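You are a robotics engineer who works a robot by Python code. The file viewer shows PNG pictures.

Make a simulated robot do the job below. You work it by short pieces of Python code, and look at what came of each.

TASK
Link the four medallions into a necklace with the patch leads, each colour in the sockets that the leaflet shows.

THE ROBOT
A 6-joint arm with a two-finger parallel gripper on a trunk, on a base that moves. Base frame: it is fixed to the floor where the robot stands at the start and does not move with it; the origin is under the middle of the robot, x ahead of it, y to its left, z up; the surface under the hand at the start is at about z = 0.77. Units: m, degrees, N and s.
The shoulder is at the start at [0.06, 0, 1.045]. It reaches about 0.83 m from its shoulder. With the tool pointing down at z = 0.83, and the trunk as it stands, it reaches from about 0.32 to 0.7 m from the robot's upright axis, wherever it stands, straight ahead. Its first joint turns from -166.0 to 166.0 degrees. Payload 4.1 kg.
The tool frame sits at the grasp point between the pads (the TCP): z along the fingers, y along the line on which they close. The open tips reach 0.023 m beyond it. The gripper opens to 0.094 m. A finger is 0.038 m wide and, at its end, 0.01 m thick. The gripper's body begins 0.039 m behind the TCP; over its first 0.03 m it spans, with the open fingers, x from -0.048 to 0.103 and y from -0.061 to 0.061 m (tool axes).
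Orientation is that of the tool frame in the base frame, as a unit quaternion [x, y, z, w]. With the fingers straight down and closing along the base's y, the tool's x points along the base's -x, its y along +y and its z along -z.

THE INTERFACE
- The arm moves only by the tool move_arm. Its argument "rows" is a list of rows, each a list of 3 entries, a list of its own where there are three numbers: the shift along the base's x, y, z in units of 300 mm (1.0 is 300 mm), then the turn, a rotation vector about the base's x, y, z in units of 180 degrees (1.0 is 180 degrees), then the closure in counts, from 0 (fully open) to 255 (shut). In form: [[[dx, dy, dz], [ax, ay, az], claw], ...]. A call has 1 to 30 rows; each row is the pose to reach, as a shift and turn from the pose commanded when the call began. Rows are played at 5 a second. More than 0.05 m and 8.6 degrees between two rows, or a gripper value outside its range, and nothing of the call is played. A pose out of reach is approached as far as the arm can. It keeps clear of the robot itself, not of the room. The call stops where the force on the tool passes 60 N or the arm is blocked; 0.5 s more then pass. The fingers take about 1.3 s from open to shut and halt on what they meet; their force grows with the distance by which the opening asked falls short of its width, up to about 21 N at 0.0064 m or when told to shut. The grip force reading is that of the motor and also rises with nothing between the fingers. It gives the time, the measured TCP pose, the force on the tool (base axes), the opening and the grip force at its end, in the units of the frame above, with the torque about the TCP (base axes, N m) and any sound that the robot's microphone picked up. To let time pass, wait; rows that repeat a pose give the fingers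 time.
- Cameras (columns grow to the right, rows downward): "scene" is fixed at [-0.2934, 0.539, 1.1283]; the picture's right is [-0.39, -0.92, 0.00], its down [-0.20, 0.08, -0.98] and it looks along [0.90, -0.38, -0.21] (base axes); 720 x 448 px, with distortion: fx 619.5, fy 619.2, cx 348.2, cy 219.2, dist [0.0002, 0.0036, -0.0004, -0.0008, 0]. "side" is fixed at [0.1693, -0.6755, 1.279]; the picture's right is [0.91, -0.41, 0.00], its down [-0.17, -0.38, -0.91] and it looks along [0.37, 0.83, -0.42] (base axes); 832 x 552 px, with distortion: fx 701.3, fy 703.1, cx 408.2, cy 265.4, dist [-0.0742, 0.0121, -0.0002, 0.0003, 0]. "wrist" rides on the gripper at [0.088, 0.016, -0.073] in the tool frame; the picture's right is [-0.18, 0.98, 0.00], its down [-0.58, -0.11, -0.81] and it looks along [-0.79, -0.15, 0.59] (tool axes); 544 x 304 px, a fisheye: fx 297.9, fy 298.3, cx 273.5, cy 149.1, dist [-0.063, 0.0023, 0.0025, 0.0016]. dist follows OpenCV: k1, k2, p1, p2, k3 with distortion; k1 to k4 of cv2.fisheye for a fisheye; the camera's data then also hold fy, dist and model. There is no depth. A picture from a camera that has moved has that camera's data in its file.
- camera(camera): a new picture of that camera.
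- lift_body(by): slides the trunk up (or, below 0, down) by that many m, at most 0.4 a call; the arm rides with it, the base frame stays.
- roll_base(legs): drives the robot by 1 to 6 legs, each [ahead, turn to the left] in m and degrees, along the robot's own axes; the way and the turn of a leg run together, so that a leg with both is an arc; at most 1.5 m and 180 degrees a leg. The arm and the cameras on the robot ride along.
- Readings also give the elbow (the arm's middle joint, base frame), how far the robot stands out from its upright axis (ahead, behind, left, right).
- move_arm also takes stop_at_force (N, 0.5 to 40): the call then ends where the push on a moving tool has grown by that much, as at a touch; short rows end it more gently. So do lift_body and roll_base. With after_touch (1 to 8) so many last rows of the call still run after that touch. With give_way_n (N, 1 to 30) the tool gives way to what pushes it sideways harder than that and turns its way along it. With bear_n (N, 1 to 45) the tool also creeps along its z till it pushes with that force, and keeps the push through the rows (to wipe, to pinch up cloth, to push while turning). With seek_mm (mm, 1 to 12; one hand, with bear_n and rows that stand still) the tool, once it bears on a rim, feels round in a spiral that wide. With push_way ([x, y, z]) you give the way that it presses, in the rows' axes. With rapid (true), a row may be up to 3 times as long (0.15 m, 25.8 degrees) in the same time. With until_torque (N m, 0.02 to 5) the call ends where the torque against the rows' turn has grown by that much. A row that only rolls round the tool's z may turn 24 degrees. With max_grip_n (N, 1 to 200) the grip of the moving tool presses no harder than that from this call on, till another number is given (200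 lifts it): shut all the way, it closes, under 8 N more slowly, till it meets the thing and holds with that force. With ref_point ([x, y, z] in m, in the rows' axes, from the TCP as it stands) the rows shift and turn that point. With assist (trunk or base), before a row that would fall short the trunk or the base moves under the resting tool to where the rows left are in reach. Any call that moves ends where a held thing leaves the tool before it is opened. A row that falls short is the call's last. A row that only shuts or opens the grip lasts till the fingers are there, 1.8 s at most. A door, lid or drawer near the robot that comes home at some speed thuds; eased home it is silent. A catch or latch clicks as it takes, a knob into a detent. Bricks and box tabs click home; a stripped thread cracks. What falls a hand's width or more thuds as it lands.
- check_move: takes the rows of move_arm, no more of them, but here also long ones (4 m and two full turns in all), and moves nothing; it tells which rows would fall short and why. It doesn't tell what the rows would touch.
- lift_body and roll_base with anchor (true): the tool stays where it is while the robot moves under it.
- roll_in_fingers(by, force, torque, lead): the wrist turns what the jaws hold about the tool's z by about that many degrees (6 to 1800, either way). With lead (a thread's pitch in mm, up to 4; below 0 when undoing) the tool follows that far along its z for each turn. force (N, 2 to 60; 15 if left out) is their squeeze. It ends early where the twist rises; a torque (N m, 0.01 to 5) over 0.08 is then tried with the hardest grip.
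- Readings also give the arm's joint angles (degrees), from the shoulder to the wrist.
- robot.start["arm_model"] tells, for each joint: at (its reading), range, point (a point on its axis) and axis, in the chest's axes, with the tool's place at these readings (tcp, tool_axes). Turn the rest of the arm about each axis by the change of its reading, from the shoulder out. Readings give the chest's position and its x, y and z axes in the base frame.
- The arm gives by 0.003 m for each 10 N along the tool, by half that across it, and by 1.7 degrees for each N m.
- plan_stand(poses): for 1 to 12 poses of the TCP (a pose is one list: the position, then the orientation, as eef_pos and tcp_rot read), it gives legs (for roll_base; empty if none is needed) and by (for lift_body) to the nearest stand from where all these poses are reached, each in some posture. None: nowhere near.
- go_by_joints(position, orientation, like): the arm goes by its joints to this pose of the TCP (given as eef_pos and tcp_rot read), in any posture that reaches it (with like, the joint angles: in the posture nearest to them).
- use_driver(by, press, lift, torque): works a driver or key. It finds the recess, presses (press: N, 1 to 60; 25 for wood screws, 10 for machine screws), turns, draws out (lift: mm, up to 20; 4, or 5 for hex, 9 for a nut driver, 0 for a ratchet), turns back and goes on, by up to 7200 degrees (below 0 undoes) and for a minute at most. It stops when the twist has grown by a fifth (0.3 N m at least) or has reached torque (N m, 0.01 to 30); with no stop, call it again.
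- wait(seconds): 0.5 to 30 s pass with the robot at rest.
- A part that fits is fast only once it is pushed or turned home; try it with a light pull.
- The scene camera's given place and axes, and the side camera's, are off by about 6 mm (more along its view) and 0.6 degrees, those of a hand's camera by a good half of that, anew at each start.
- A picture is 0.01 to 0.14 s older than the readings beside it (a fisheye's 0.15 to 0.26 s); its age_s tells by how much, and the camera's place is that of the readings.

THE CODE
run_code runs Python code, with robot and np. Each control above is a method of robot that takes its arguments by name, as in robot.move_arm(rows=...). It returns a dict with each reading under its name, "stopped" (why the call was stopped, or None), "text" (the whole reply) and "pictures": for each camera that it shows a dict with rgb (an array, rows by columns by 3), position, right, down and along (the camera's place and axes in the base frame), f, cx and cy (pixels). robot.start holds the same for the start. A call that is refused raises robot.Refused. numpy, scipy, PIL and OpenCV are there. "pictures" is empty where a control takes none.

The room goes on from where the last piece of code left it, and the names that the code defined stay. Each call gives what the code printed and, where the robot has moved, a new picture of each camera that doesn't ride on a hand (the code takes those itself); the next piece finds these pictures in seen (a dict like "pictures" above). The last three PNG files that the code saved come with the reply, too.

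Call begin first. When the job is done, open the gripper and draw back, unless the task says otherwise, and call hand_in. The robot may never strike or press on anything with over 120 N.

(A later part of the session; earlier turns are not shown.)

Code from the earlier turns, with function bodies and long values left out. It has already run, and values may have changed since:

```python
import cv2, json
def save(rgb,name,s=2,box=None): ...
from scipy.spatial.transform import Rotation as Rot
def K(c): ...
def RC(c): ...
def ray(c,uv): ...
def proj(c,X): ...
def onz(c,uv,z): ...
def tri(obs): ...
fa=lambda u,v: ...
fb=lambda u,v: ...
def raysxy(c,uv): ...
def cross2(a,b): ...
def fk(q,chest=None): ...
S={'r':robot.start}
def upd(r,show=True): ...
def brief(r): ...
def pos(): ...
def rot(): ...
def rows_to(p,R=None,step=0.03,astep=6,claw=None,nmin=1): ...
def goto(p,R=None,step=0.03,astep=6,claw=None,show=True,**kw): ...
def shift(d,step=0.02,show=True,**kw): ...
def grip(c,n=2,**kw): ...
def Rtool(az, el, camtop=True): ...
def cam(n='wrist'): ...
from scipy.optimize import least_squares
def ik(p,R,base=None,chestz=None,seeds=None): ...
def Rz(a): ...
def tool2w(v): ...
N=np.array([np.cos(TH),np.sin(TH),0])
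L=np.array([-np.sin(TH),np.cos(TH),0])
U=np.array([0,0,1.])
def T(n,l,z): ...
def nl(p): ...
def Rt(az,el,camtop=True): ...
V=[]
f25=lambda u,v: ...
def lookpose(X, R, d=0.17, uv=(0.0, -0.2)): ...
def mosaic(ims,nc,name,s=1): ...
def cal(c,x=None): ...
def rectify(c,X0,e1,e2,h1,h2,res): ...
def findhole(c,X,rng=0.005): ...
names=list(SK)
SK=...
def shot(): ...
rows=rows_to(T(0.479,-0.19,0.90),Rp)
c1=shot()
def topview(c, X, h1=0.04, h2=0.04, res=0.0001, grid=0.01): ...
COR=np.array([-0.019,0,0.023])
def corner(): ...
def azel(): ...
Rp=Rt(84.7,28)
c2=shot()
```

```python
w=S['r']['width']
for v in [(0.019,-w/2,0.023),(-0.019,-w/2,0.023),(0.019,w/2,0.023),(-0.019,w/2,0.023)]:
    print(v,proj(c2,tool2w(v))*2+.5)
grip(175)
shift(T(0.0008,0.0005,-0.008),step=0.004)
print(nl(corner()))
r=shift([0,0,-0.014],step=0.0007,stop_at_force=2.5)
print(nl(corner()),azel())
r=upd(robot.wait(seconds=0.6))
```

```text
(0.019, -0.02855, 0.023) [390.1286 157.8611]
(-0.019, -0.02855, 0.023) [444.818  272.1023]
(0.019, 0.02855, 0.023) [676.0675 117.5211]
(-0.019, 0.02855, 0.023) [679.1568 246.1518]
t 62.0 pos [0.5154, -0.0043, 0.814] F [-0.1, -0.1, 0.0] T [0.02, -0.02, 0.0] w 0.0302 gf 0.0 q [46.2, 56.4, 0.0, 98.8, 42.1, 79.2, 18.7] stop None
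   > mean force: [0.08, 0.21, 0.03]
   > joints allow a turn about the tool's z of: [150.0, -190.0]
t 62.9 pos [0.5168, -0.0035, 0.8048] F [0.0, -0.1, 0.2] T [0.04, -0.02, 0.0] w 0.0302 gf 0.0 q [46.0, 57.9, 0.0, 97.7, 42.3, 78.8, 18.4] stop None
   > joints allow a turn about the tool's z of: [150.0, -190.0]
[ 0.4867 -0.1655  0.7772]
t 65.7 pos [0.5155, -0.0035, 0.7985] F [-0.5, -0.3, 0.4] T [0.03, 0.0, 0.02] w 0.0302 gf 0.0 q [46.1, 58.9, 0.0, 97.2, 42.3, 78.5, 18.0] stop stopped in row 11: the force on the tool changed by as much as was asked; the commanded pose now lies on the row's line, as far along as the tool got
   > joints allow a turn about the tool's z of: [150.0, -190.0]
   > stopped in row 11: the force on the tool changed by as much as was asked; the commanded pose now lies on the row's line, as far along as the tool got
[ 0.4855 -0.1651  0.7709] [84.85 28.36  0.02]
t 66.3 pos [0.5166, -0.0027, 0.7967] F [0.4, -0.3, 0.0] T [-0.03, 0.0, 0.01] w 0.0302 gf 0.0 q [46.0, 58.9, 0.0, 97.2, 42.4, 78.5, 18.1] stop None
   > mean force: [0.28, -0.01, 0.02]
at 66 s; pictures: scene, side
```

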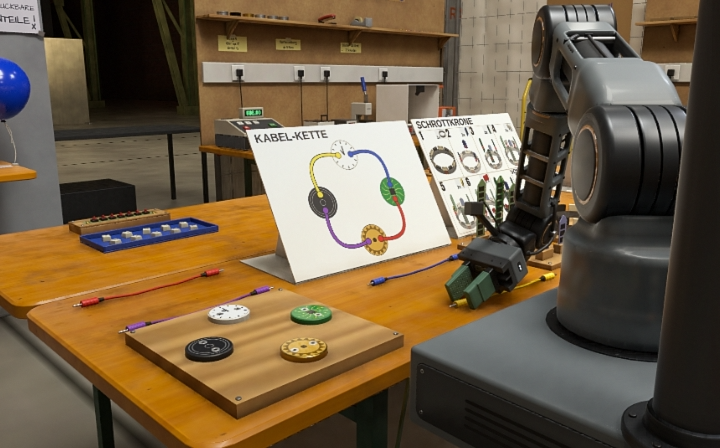

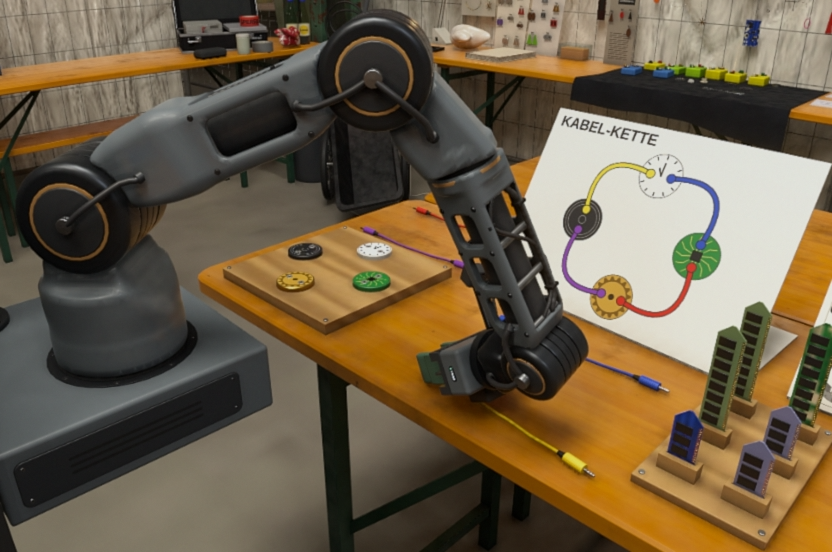

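```python
c0=shot()
grip(255,3)
c1=shot()
print(nl(corner()),azel())
shift([0,0,0.04],step=0.01)
robot.wait(seconds=0.5)
c2=shot()
mosaic([c['rgb'][20:220,190:370] for c in (c0,c1,c2)],3,'a.png',3)
save(cam('scene')['rgb'],'b.png',6,(420,220,580,330))
```

```text
t 67.6 pos [0.5166, -0.0027, 0.7967] F [-1.0, -0.2, 0.8] T [0.01, -0.02, 0.0] w 0.011 gf 21.0 q [46.0, 58.9, 0.0, 97.2, 42.4, 78.5, 18.1] stop None
   > mean force: [0.36, -0.2, 0.5]
   > joints allow a turn about the tool's z of: [150.0, -190.0]
[ 0.4868 -0.1647  0.7691] [84.85 28.36  0.02]
t 68.8 pos [0.516, -0.0045, 0.838] F [-0.9, 0.0, -0.3] T [-0.03, 0.01, 0.04] w 0.011 gf 21.2 q [46.1, 52.6, 0.0, 100.3, 41.9, 80.8, 20.2] stop None
   > joints allow a turn about the tool's z of: [150.0, -190.0]
at 69 s; pictures: scene, side, a.png, b.png
```

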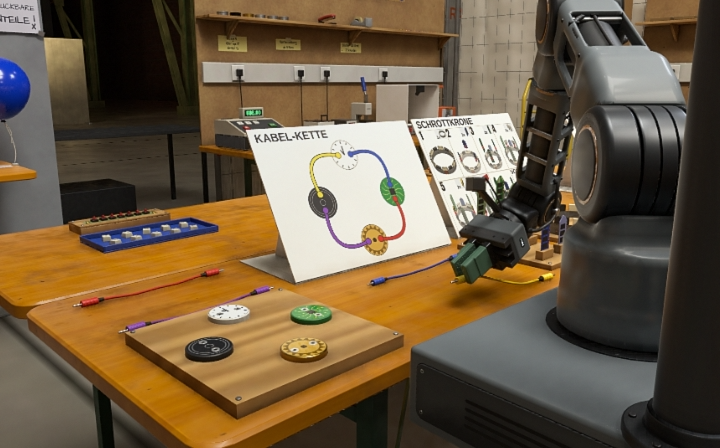

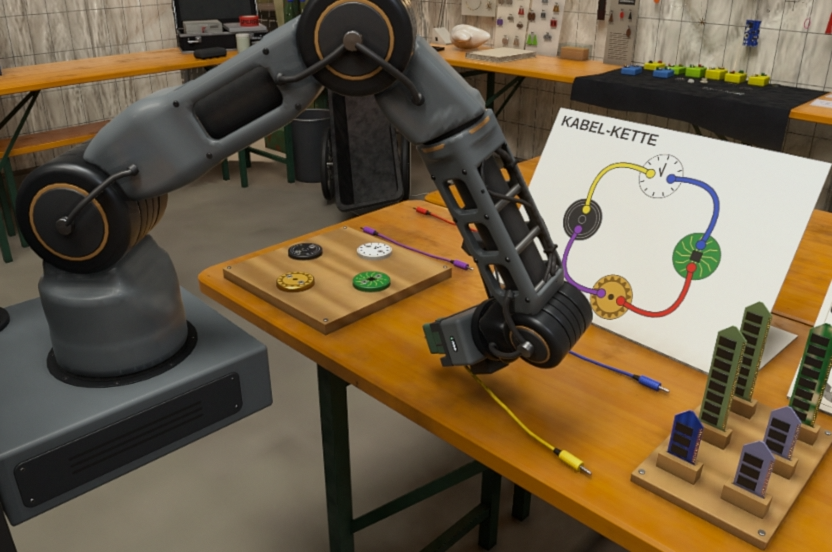

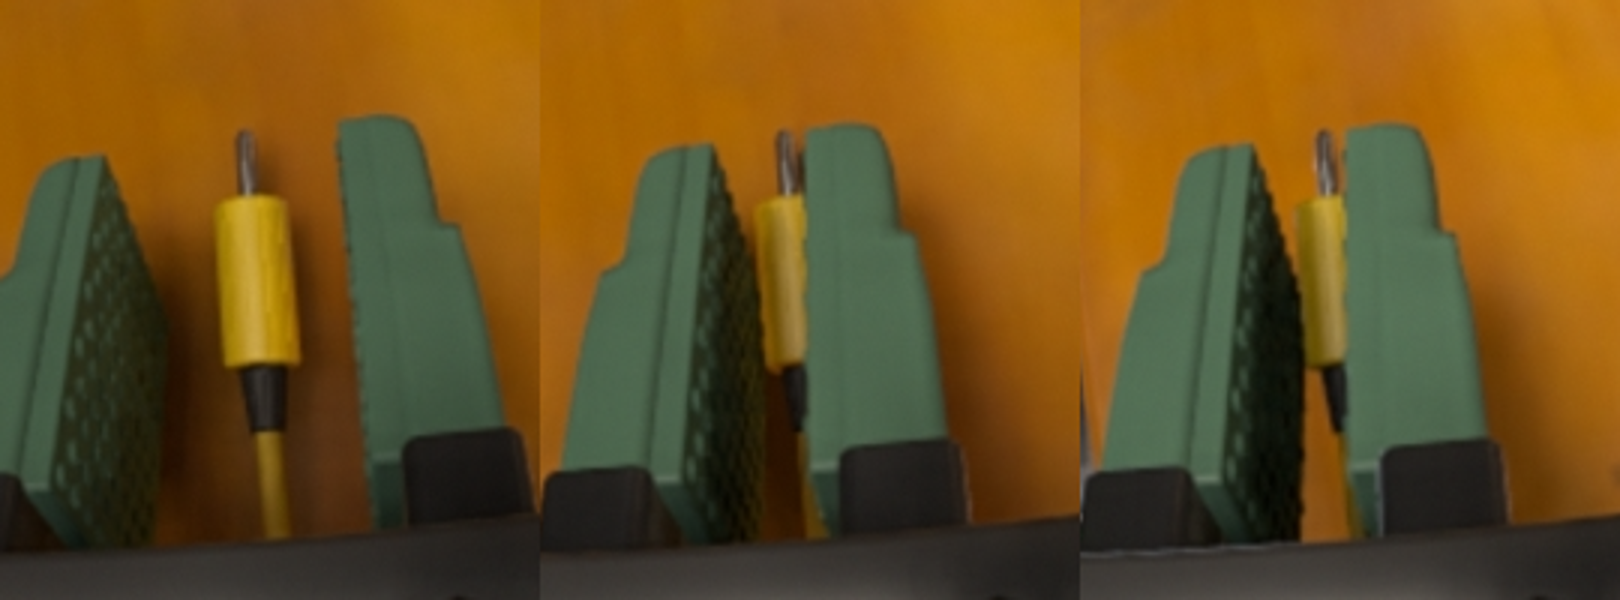

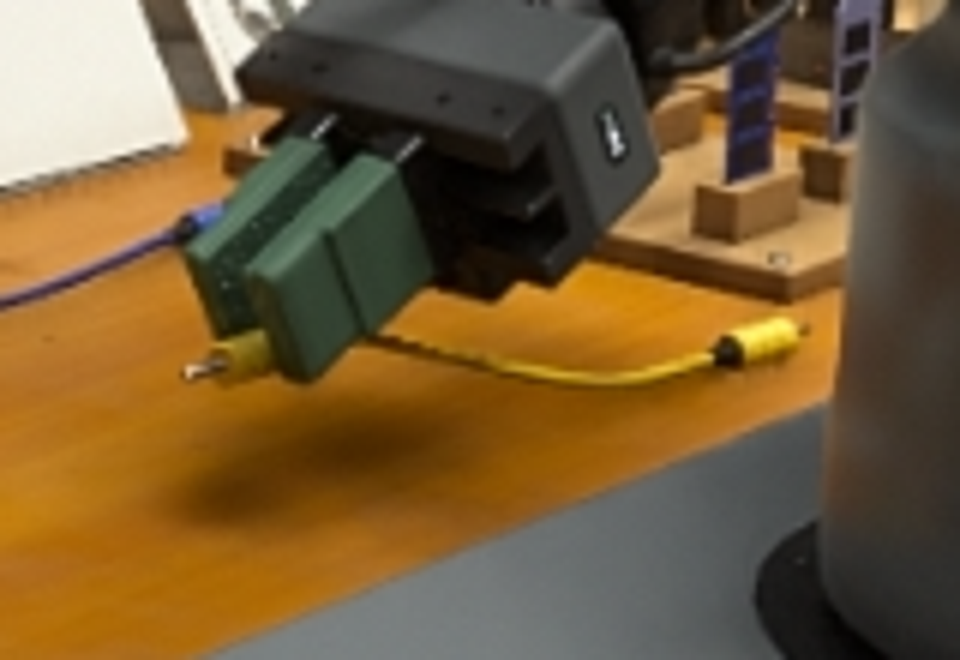

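```python
def toolcam(c):
    # camera in the tool frame, from the nominal mount and the fitted correction
    return TC
_R=[];_p=[]
for c in V:
    _R.append(c['tR'].T@RC(c));_p.append(c['tR'].T@(c['position']-c['tp']))
print(np.std(_p,0),np.mean(_p,0))
Rm=Rot.from_matrix(np.array(_R)).mean().as_matrix()
TC=dict(V[0]);TC.pop('rgb');TC['position']=np.mean(_p,0);TC['right'],TC['down'],TC['along']=Rm.T
TC=cal(TC)
print(TC['position'],RC(TC))
def inhand(tip_uv,a,h=0.0055):
    a=np.radians(a);up=np.array([np.cos(a),0,-np.sin(a)]);d=ray(TC,tip_uv)
    t=((COR+up*h-TC['position'])@up)/(d@up);return TC['position']+t*d
g3=lambda u,v,i=0:np.array([(u-540*i+.5)/3-.5+190,(v+.5)/3-.5+20])
AG=28.4
for uv in [g3(244,129),g3(251,196),g3(262,365),g3(783,130,1),g3(1323,128,2)]:
    X=inhand(uv,AG,0.0055);a=np.radians(AG);print(X,(X-COR)@np.array([np.sin(a),0,np.cos(a)]))
goto(T(0.50,-0.20,0.95),Rt(85,40),step=0.015,astep=4)
save(cam('scene')['rgb'],'a.png',4,(380,130,620,330))
goto(T(0.51,-0.18,0.97),Rt(85,80),step=0.015,astep=4)
goto(T(0.51,-0.16,0.97),Rt(85,118.4),step=0.015,astep=4)
```

```text
[0.0009 0.0009 0.0009] [ 0.0871  0.0162 -0.0723]
[ 0.0884  0.0166 -0.0693] [[-0.1734 -0.5782 -0.7973]
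 [ 0.9849 -0.102  -0.1403]
 [-0.0002 -0.8095  0.5871]]
[ 0.0006 -0.      0.0477] 0.031078707065537798
[-0.0051  0.0001  0.0372] 0.019136380410833088
[-0.018  -0.0005  0.0132] -0.00811776512001631
[ 0.0005 -0.0002  0.0476] 0.030921896366829214
[ 0.0007 -0.0002  0.0479] 0.031286373249794525
t 71.2 pos [0.5374, -0.0193, 0.9498] F [-0.2, -0.2, 0.3] T [0.02, 0.02, -0.01] w 0.011 gf 20.9 q [44.7, 34.9, 0.0, 100.9, 35.9, 83.4, 32.6] stop None
   > joints allow a turn about the tool's z of: [140.0, -200.0]
t 74.1 pos [0.5413, 0.001, 0.9689] F [0.2, 0.8, -0.2] T [0.01, 0.01, -0.02] w 0.011 gf 21.4 q [30.5, 17.2, 0.0, 112.8, 10.9, 55.0, 57.2] stop None
   > joints allow a turn about the tool's z of: [110.0, -230.0]
t 76.6 pos [0.5338, 0.0208, 0.9712] F [0.4, 0.4, -0.3] T [0.0, 0.02, -0.01] w 0.011 gf 21.1 q [11.4, 13.0, 0.0, 122.3, -38.9, 48.4, 110.6] stop None
   > joints allow a turn about the tool's z of: [60.0, -280.0]
at 77 s; pictures: scene, side, a.png
```

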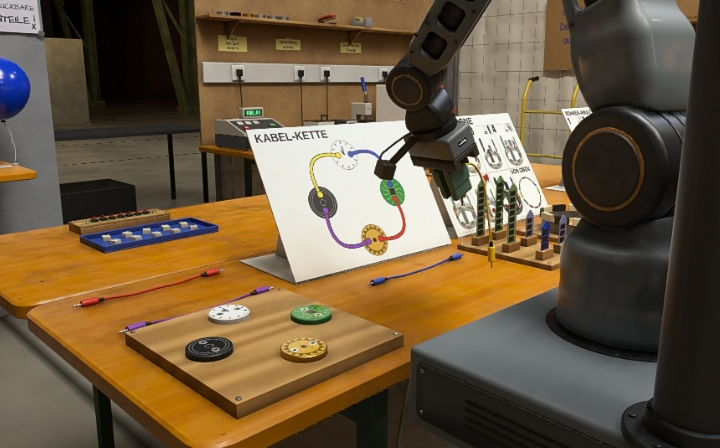

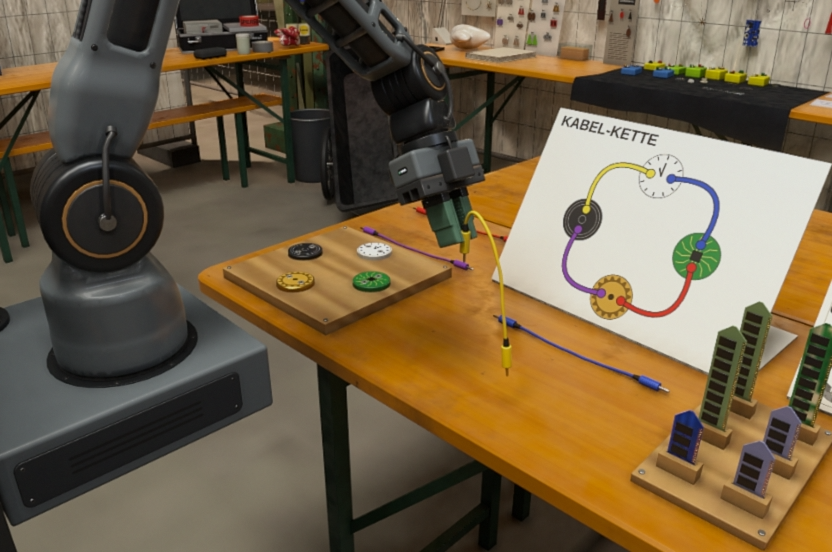

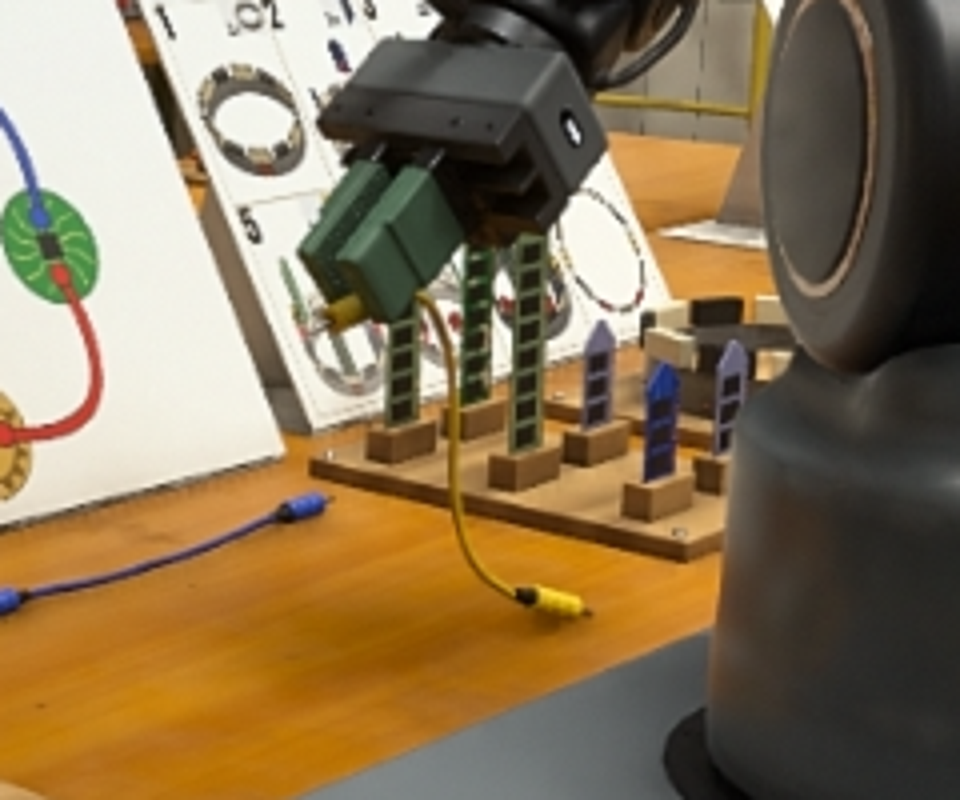

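```python
for i in range(5):
    r=shift([0,0,0.002],show=False);r=shift([0,0,-0.002],show=False)
    a=np.array(r['eef_pos']);r2=upd(robot.wait(seconds=0.5),False);c=cam()
    Rr=RC(c)@Rm.T
    print(a,r2['eef_pos'],c['position']-Rr@np.array([0.0871,0.0162,-0.0723]),r2['tcp_rot'],r2['joint angles'])
def avg(n,k=4):
    cs=[cam(n) for i in range(k)];c=dict(cs[0]);c['rgb']=np.mean([x['rgb'] for x in cs],0).round().astype(np.uint8);return c
s1,s2=avg('scene'),avg('side')
cen={m:(SK[a]+SK[b])/2 for m,a,b in [('w','wR','wL'),('g','gN','gF'),('b','bN','bF'),('o','oR','oL')]}
def crop(c,uv,h=35,s=6,marks=()):
    M=np.array([[s,0,(h-uv[0])*s],[0,s,(h-uv[1])*s]],float)
    im=cv2.warpAffine(c['rgb'],M,(2*h*s,2*h*s),flags=cv2.INTER_CUBIC)
    for m in marks:
        q=M@np.r_[m,1];cv2.drawMarker(im,(int(round(q[0])),int(round(q[1]))),(255,0,0),cv2.MARKER_CROSS,7,1)
    return im
ims=[];CC=[]
for c in (s1,s2):
    for m in 'wgbo':
        uv=np.round(proj(c,cen[m]));CC.append(uv)
        ims.append(crop(c,uv,25,8,[proj(c,SK[k]) for k in names if k[0]==m]))
mosaic(ims,4,'a.png');print(CC)
```

```text
[0.5343 0.0199 0.9714] [0.5342, 0.0199, 0.9714] [0.5351 0.0213 0.9712] [0.594, 0.767, -0.149, 0.191] [11.4, 12.9, 0.0, 122.3, -38.7, 48.5, 110.3]
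[0.5332 0.0215 0.971 ] [0.533, 0.0215, 0.971] [0.5352 0.0216 0.971 ] [0.594, 0.767, -0.149, 0.191] [11.4, 13.0, 0.0, 122.3, -38.8, 48.3, 110.5]
[0.534  0.0207 0.9712] [0.5339, 0.0207, 0.9712] [0.5344 0.0213 0.9721] [0.594, 0.767, -0.149, 0.191] [11.4, 12.9, 0.0, 122.3, -38.8, 48.4, 110.4]
[0.534  0.0209 0.9725] [0.534, 0.0209, 0.9724] [0.5343 0.0213 0.9723] [0.594, 0.767, -0.149, 0.191] [11.4, 12.9, 0.0, 122.3, -38.7, 48.4, 110.4]
[0.5344 0.0201 0.9715] [0.5342, 0.0201, 0.9715] [0.5343 0.0214 0.9716] [0.594, 0.767, -0.149, 0.191] [11.4, 13.0, 0.0, 122.3, -38.8, 48.3, 110.5]
[array([221., 316.]), array([302., 316.]), array([201., 350.]), array([295., 350.]), array([370., 250.]), array([367., 280.]), array([302., 251.]), array([292., 281.])]
at 86 s; pictures: scene, side, a.png
```

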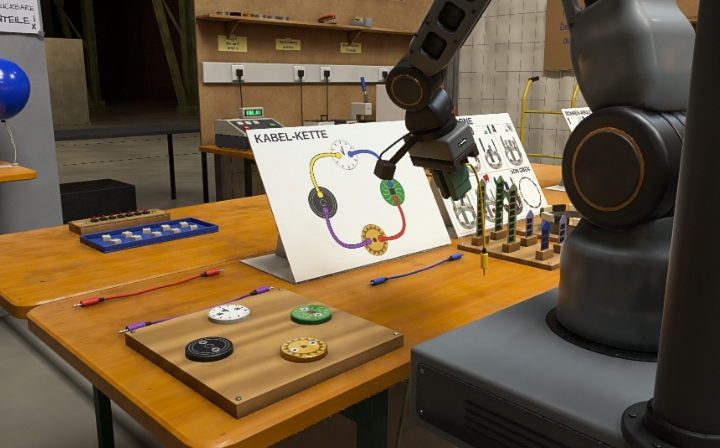

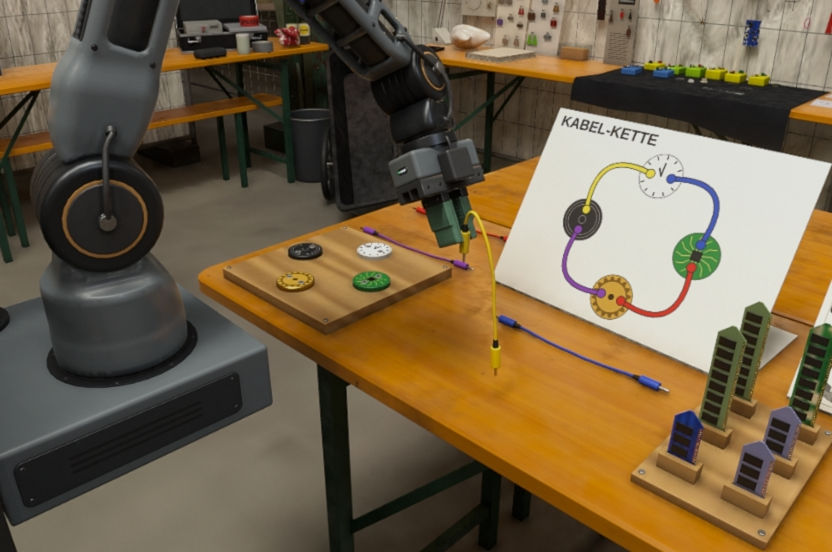

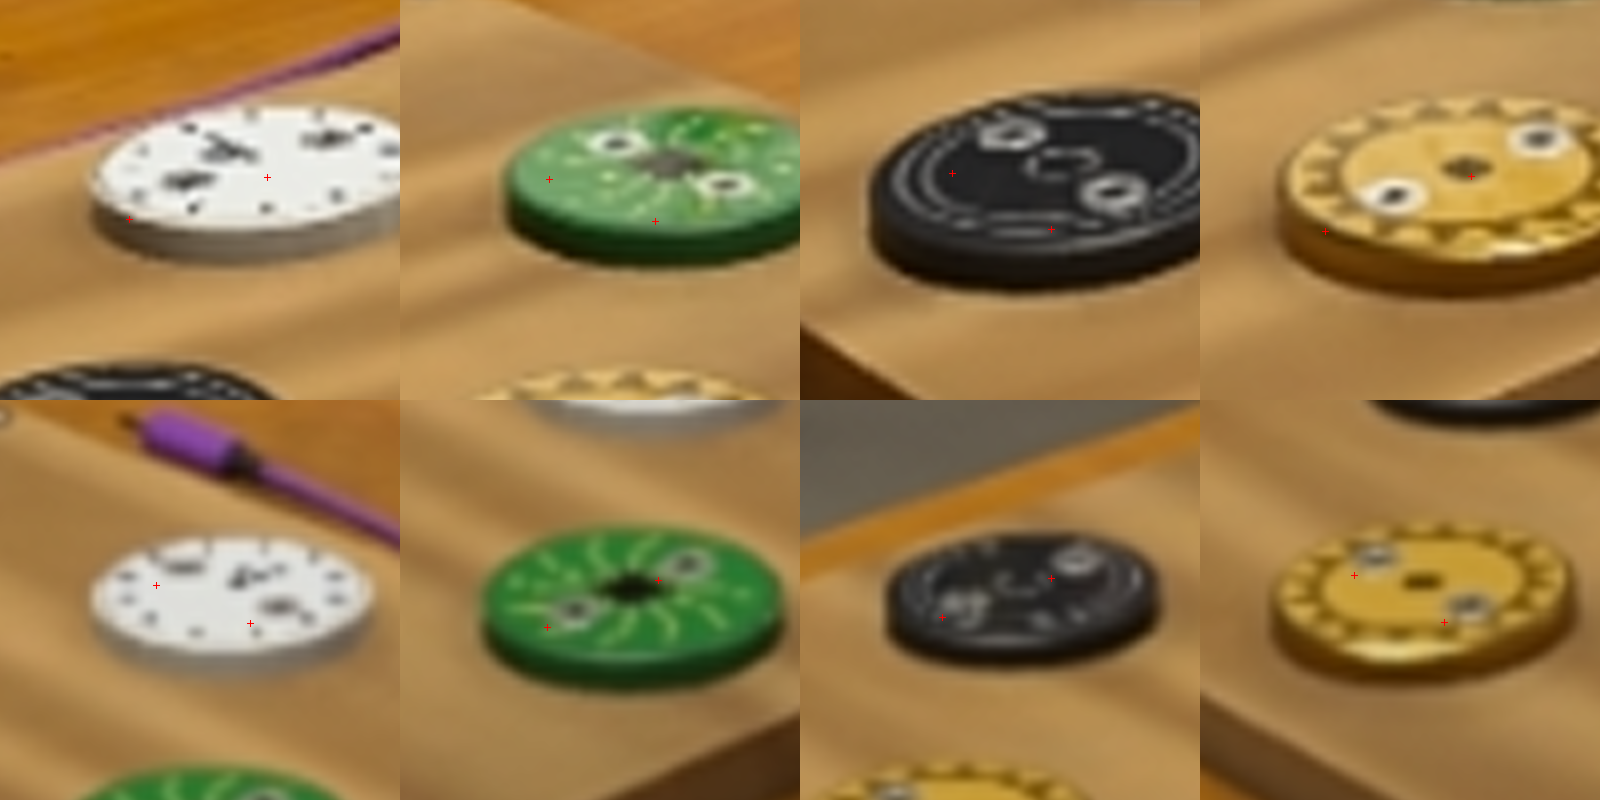

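```python
px={'scene':{'wR':(325,138),'wL':(187,180),'gN':(724,185),'gF':(617,143),'bN':(1112,191),'bF':(1013,135),'oR':(1539,138),'oL':(1392,195)},
'side':{'wR':(278,607),'wL':(184,567),'gN':(574,609),'gF':(687,564),'bN':(965,602),'bF':(1076,560),'oR':(1470,606),'oL':(1376,556)}}
FX={};FOBS={}
for j,(n_,c) in enumerate((('scene',s1),('side',s2))):
    ob=[]
    for k,(u,v) in px[n_].items():
        i='wgbo'.index(k[0]);ob.append((SK[k],CC[4*j+i]+(np.array([u-400*i,v-400*j])-200)/8))
    FOBS[n_]=ob
    o=least_squares(lambda x:np.concatenate([proj(cal(c,x),X)-uv for X,uv in ob]+[x[:3]/0.006*0.3,x[3:]/0.01*0.3]),np.zeros(6),x_scale=0.01)
    FX[n_]=o.x;print(n_,o.x,np.abs(o.fun[:-6]).max())
def fix(n,k=2): return cal(avg(n,k),FX[n])
MP=np.array([0.0876,0.0162,-0.0726])
TC=dict(V[0]);TC.pop('rgb');TC['position']=MP;TC['right'],TC['down'],TC['along']=Rm.T;TC=cal(TC)
def shot(k=1,settle=0.5):
    if settle: upd(robot.wait(seconds=settle),False)
    c=avg('wrist',k);Rr=RC(c)@Rm.T;Rr=Rot.from_matrix(Rr).as_matrix()
    p=c['position']-Rr@MP
    d=cal(c);d['tp']=p;d['tR']=Rr
    S['r']=dict(S['r']);S['r']['eef_pos']=list(np.round(p,4));S['r']['tcp_rot']=list(Rot.from_matrix(Rr).as_quat())
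    return d
def Rins(az,a): return Rt(az,90-a,False)   # plug upright; fingers point along az
TIP=inhand(g3(1323,128,2),AG);print(TIP)
def tip(): return pos()+rot()@TIP
def tipto(X,R=None,**kw):
    R=rot() if R is None else R
    return goto(np.array(X)-R@TIP,R,**kw)
a,b=fix('scene'),fix('side')
mosaic([crop(b,proj(b,tip()),40,6,[proj(b,tip()),proj(b,tip()+U*0.012),proj(b,tip()+U*0.039)])],1,'a.png')
tipto(T(0.53,-0.05,0.97),Rins(255,AG),step=0.015,astep=3)
tipto(T(0.594,0.224,0.95),Rins(228,AG),step=0.012,astep=3)
upd(robot.wait(seconds=3))
```

```text
scene [-0.0044  0.005   0.011  -0.0036 -0.0094 -0.0009] 0.3610771402821342
side [-0.0023  0.0026  0.0071 -0.0007 -0.0033 -0.0005] 0.29765440471012994
[ 0.0008 -0.0003  0.0481]
t 88.5 pos [0.5149, 0.1545, 1.0108] F [-0.2, 0.6, 0.1] T [0.0, -0.01, -0.02] w 0.011 gf 21.5 q [-8.5, 14.3, 0.0, 112.2, -28.4, 68.0, 127.2] stop None
   > joints allow a turn about the tool's z of: [40.0, -300.0]
t 93.7 pos [0.4917, 0.4314, 0.9954] F [0.1, 0.5, 0.4] T [0.04, -0.01, -0.02] w 0.011 gf 21.3 q [-31.4, 49.1, 0.0, 59.2, -8.1, 99.0, 163.3] stop None
   > joints allow a turn about the tool's z of: [0.0, -330.0]
t 96.7 pos [0.492, 0.4312, 0.9951] F [-0.4, 0.2, -0.3] T [-0.03, -0.01, 0.01] w 0.011 gf 21.1 q [-31.4, 49.1, 0.0, 59.3, -8.1, 98.9, 163.3] stop None
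   > mean force: [-0.05, 0.02, -0.36]
at 97 s; pictures: scene, side, a.png
```

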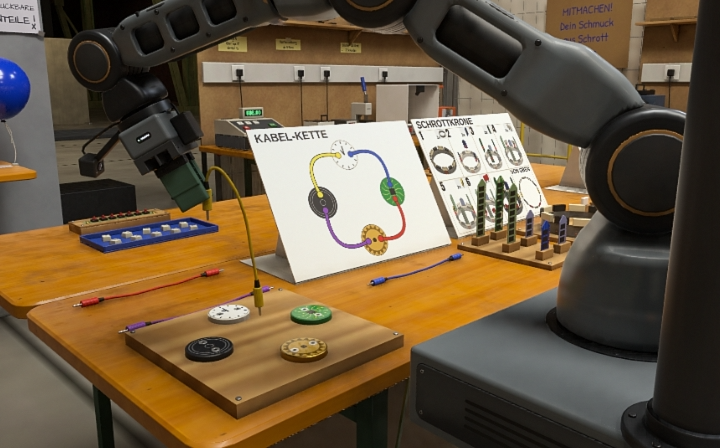

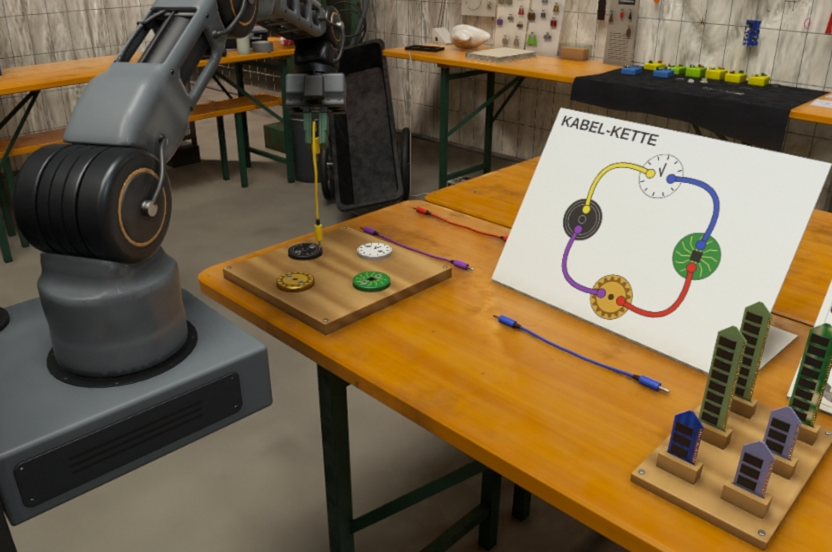

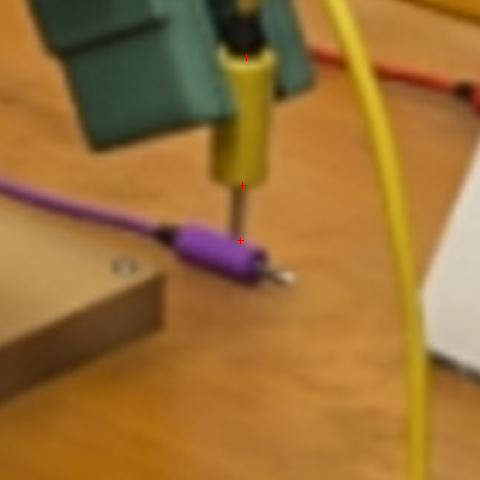

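```python
def plugmarks(c):
    ax=rot()@np.array([np.sin(np.radians(AG)),0,np.cos(np.radians(AG))])
    return [proj(c,tip()-ax*d) for d in (0,0.012,0.039)]
w=shot();a,b=fix('scene',1),fix('side',1)
mosaic([crop(c,proj(c,tip()+U*0.02),30,8,plugmarks(c)) for c in (a,b)],2,'a.png')
print(nl(tri([(a,(260,316)),(b,(320,248))])[0]),nl(tip()))
ims=[]
def both(X=None,h=110,s=2):
    X=T(0.575,0.15,0.83) if X is None else X
    return [crop(c,proj(c,X),h,s) for c in (fix('scene',1),fix('side',1))]
for q in [(0.594,0.224,0.912),(0.594,0.185,0.895),(0.60,0.15,0.875)]:
    tipto(T(*q),step=0.006,show=False);ims+=both()
mosaic(ims[0::2]+ims[1::2],3,'b.png')
```

```text
[0.5567 0.1754 0.8212] [0.5939 0.2231 0.9505]
at 103 s; pictures: scene, side, a.png, b.png
```

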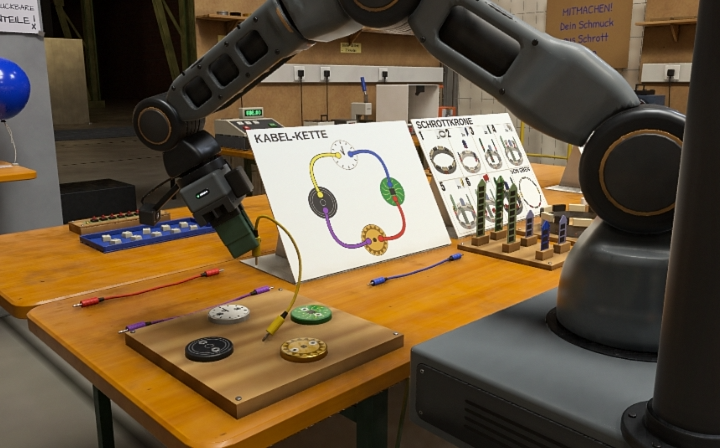

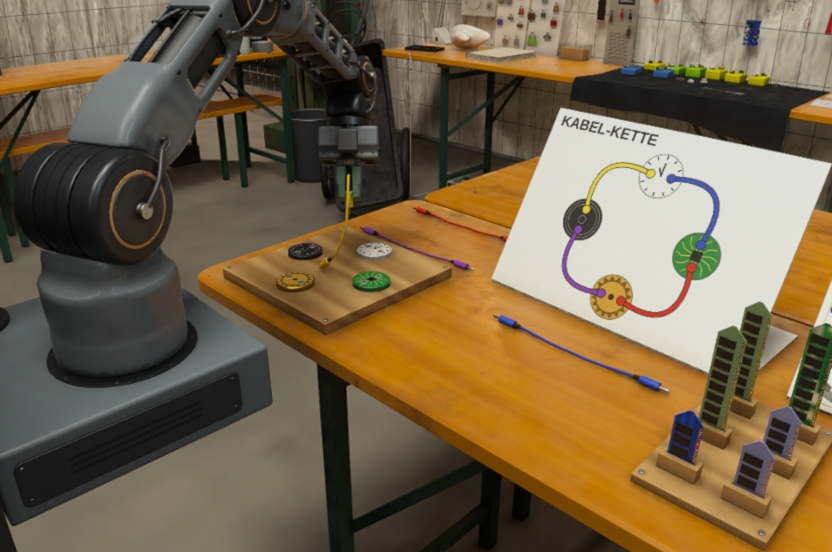

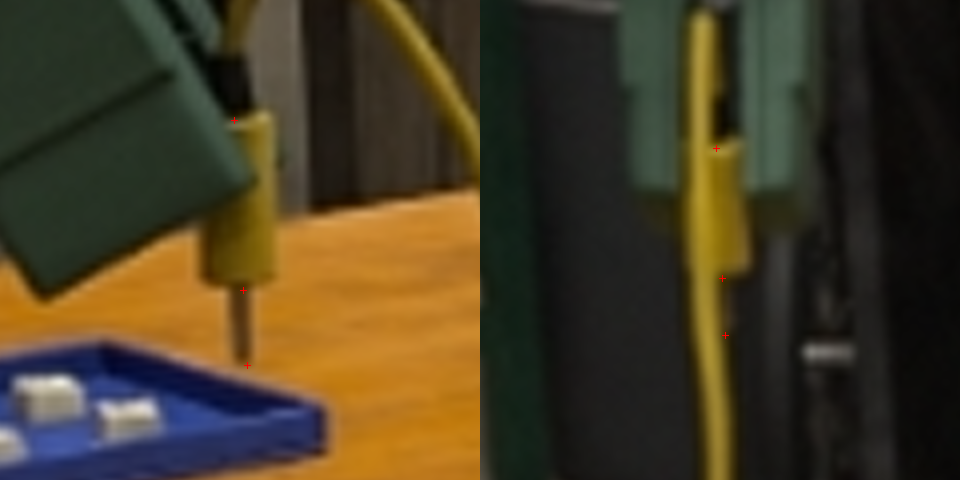

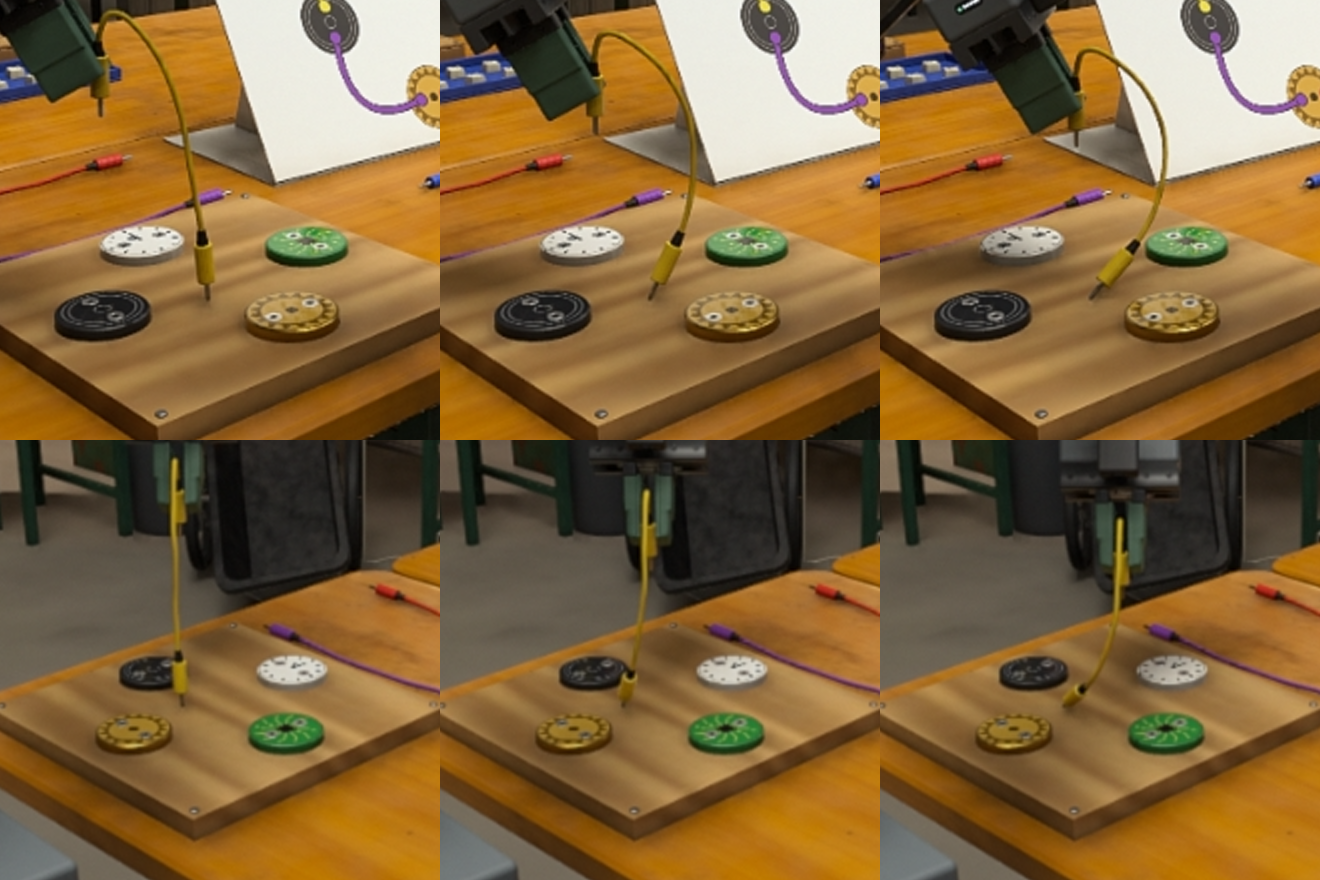

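```python
ims=[]
for q in [(0.615,0.14,0.85),(0.64,0.16,0.825)]:
    tipto(T(*q),step=0.006,show=False);ims+=both()
tipto(SK['wL']+U*0.008,step=0.005);ims+=both()
mosaic(ims[0::2]+ims[1::2],3,'b.png')
w=shot(2);a,b=fix('scene'),fix('side')
print(nl(tip()-SK['wL']),azel())
mosaic([crop(c,proj(c,tip()+U*0.012),30,8,plugmarks(c)+[proj(c,SK['wL'])]) for c in (a,b)]+[crop(w,proj(w,tip()),40,6,plugmarks(w)+[proj(w,SK['wL'])])],3,'a.png')
save(w['rgb'],'c.png',2)
```

```text
t 108.0 pos [0.5717, 0.4047, 0.8433] F [0.1, 0.5, -0.5] T [0.0, -0.01, 0.01] w 0.011 gf 21.4 q [-24.3, 71.1, 0.0, 44.5, -11.2, 90.8, 158.0] stop None
   > joints allow a turn about the tool's z of: [10.0, -330.0]
[-0.0008 -0.0028  0.0057] [-132.17   61.53   -0.24]
at 109 s; pictures: scene, side, b.png, a.png, c.png
```

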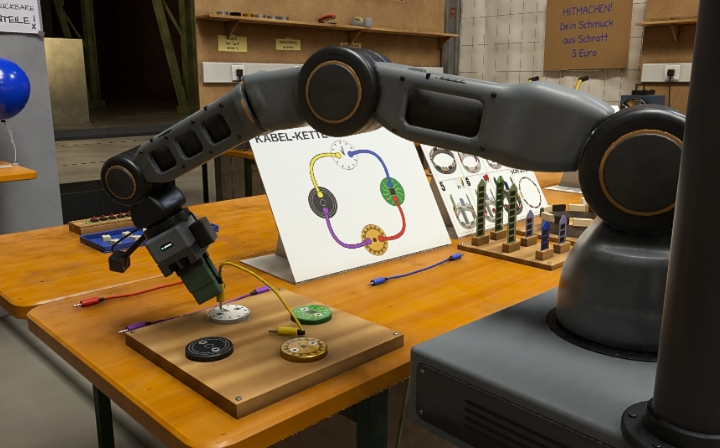

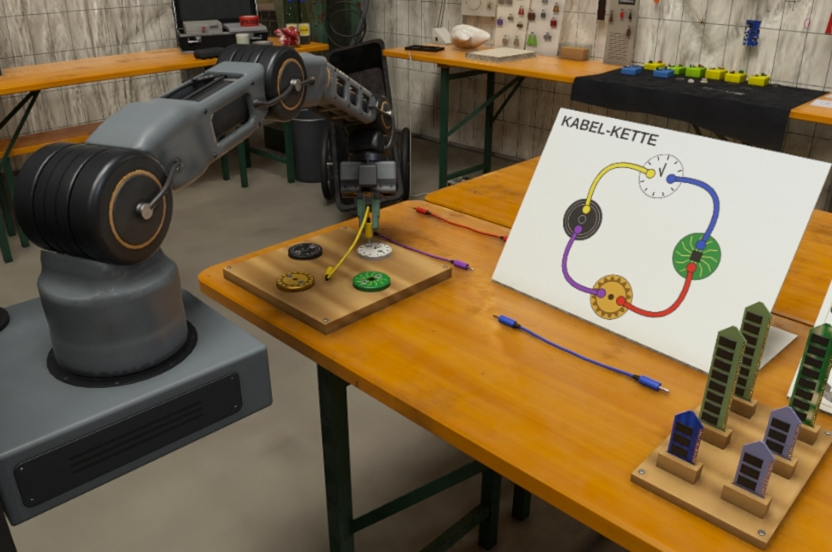

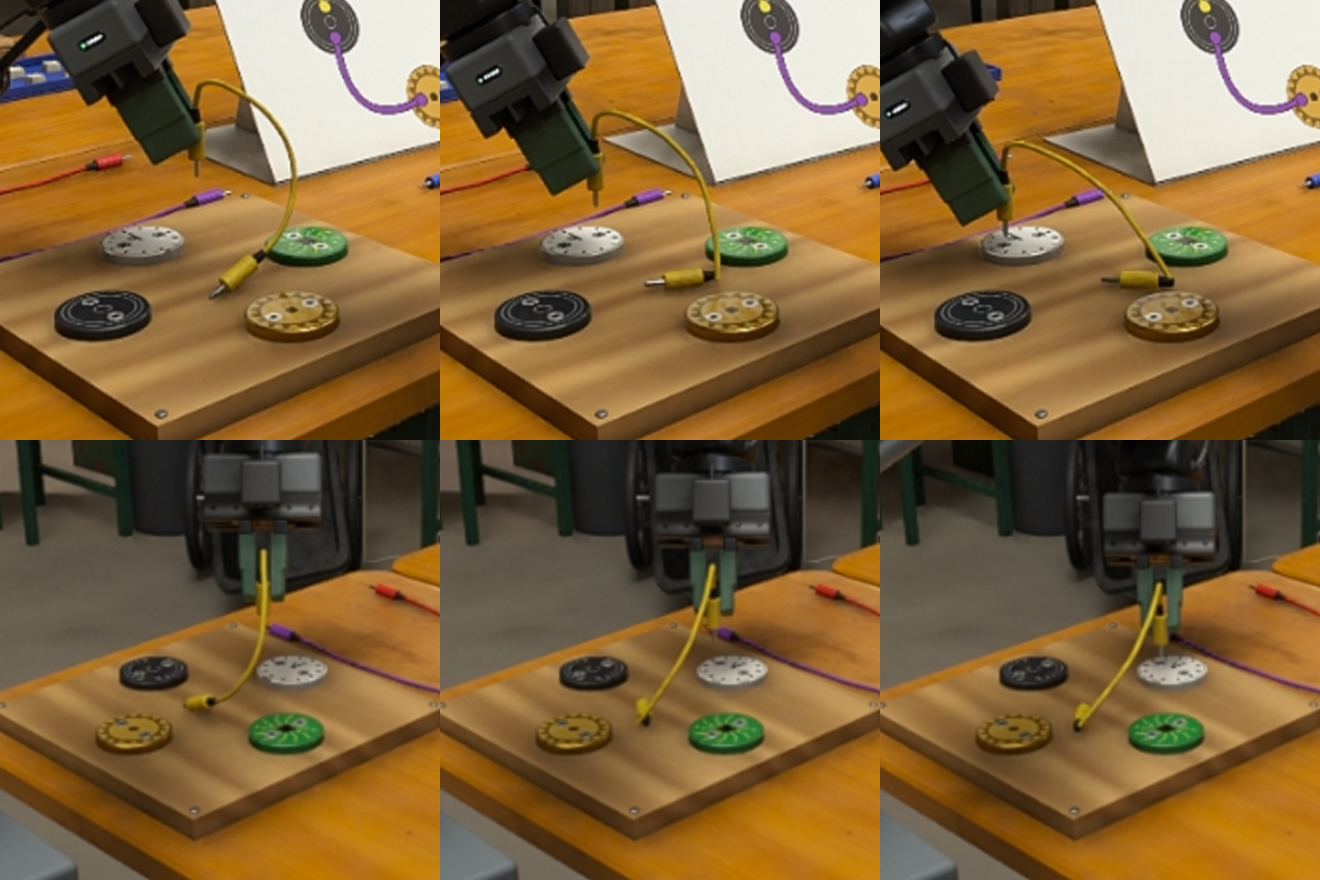

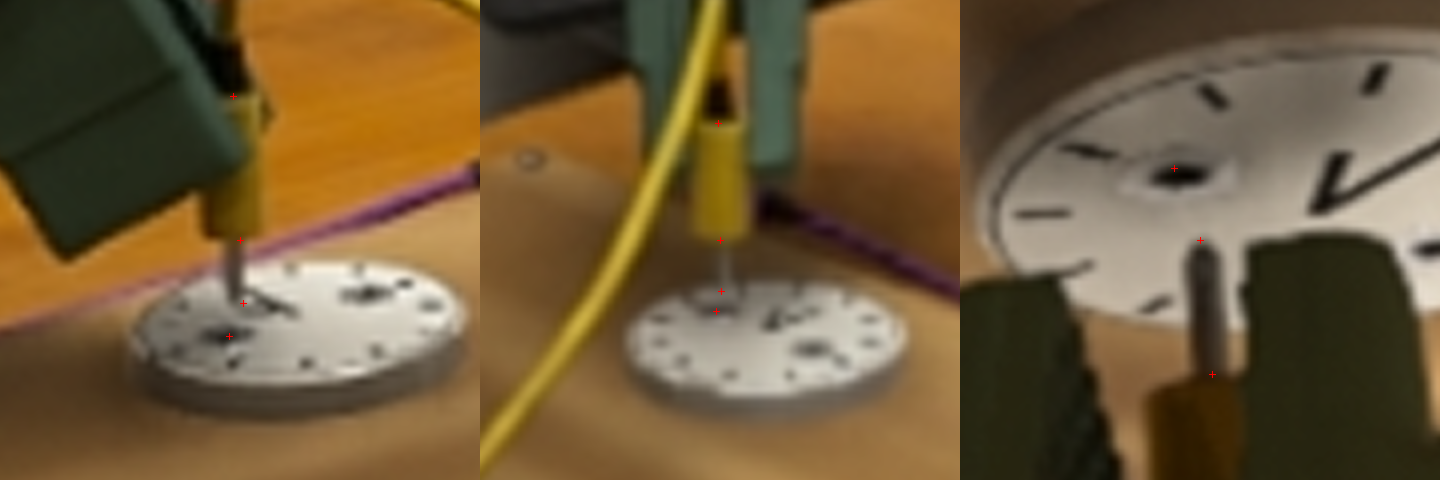

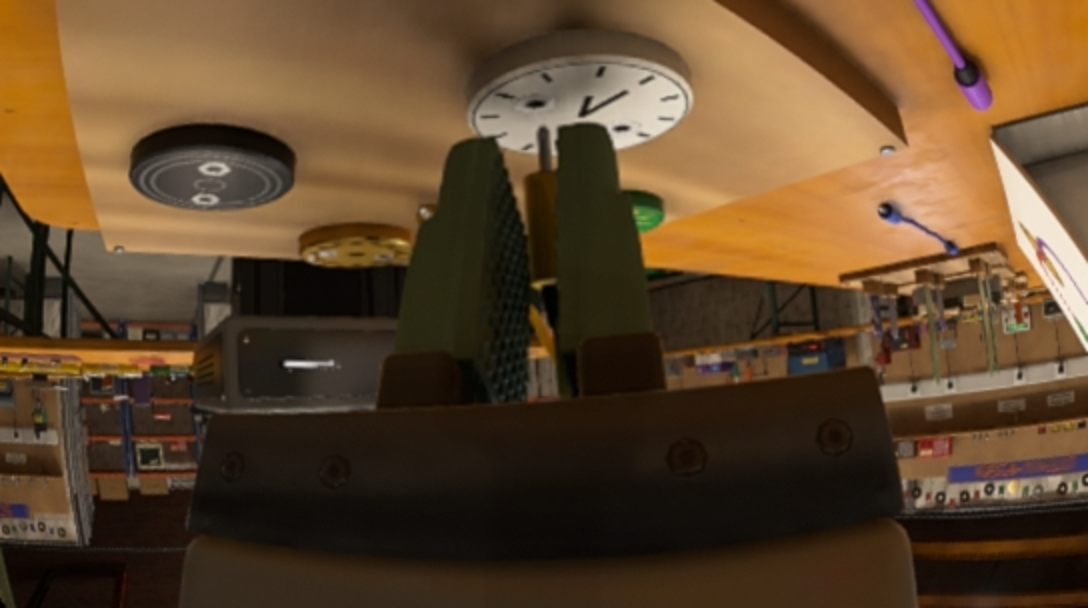

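```python
def axis(a): a=np.radians(a);return np.array([np.sin(a),0,np.cos(a)])
def turn_inhand(da,arm=0.032):
    global TIP,AG
    piv=TIP-axis(AG)*arm;AG+=da;TIP=piv+axis(AG)*arm
turn_inhand(2.5);TIP[1]=0
def servo(X,R,n=3,tol=0.0004):
    for i in range(n):
        tipto(X,R,step=0.004,astep=2,show=False);w=shot()
        e=tip()-X
        if np.linalg.norm(e)<tol: break
    print('servo err',nl(e)*1000,azel());return w
def view3(k,name='a.png'):
    w=shot(2,0);a,b=fix('scene',3),fix('side',3)
    mosaic([crop(c,proj(c,tip()+U*0.014),25,10,plugmarks(c)+[proj(c,SK[k])]) for c in (a,b)]+[crop(w,proj(w,tip()+U*0.004),25,10,plugmarks(w)+[proj(w,SK[k])])],3,name)
servo(SK['wL']+U*0.0025,Rins(228,AG))
view3('wL')
```

```text
servo err [-0.2826 -0.768   0.1489] [-132.03   59.18    0.02]
at 112 s; pictures: scene, side, a.png
```

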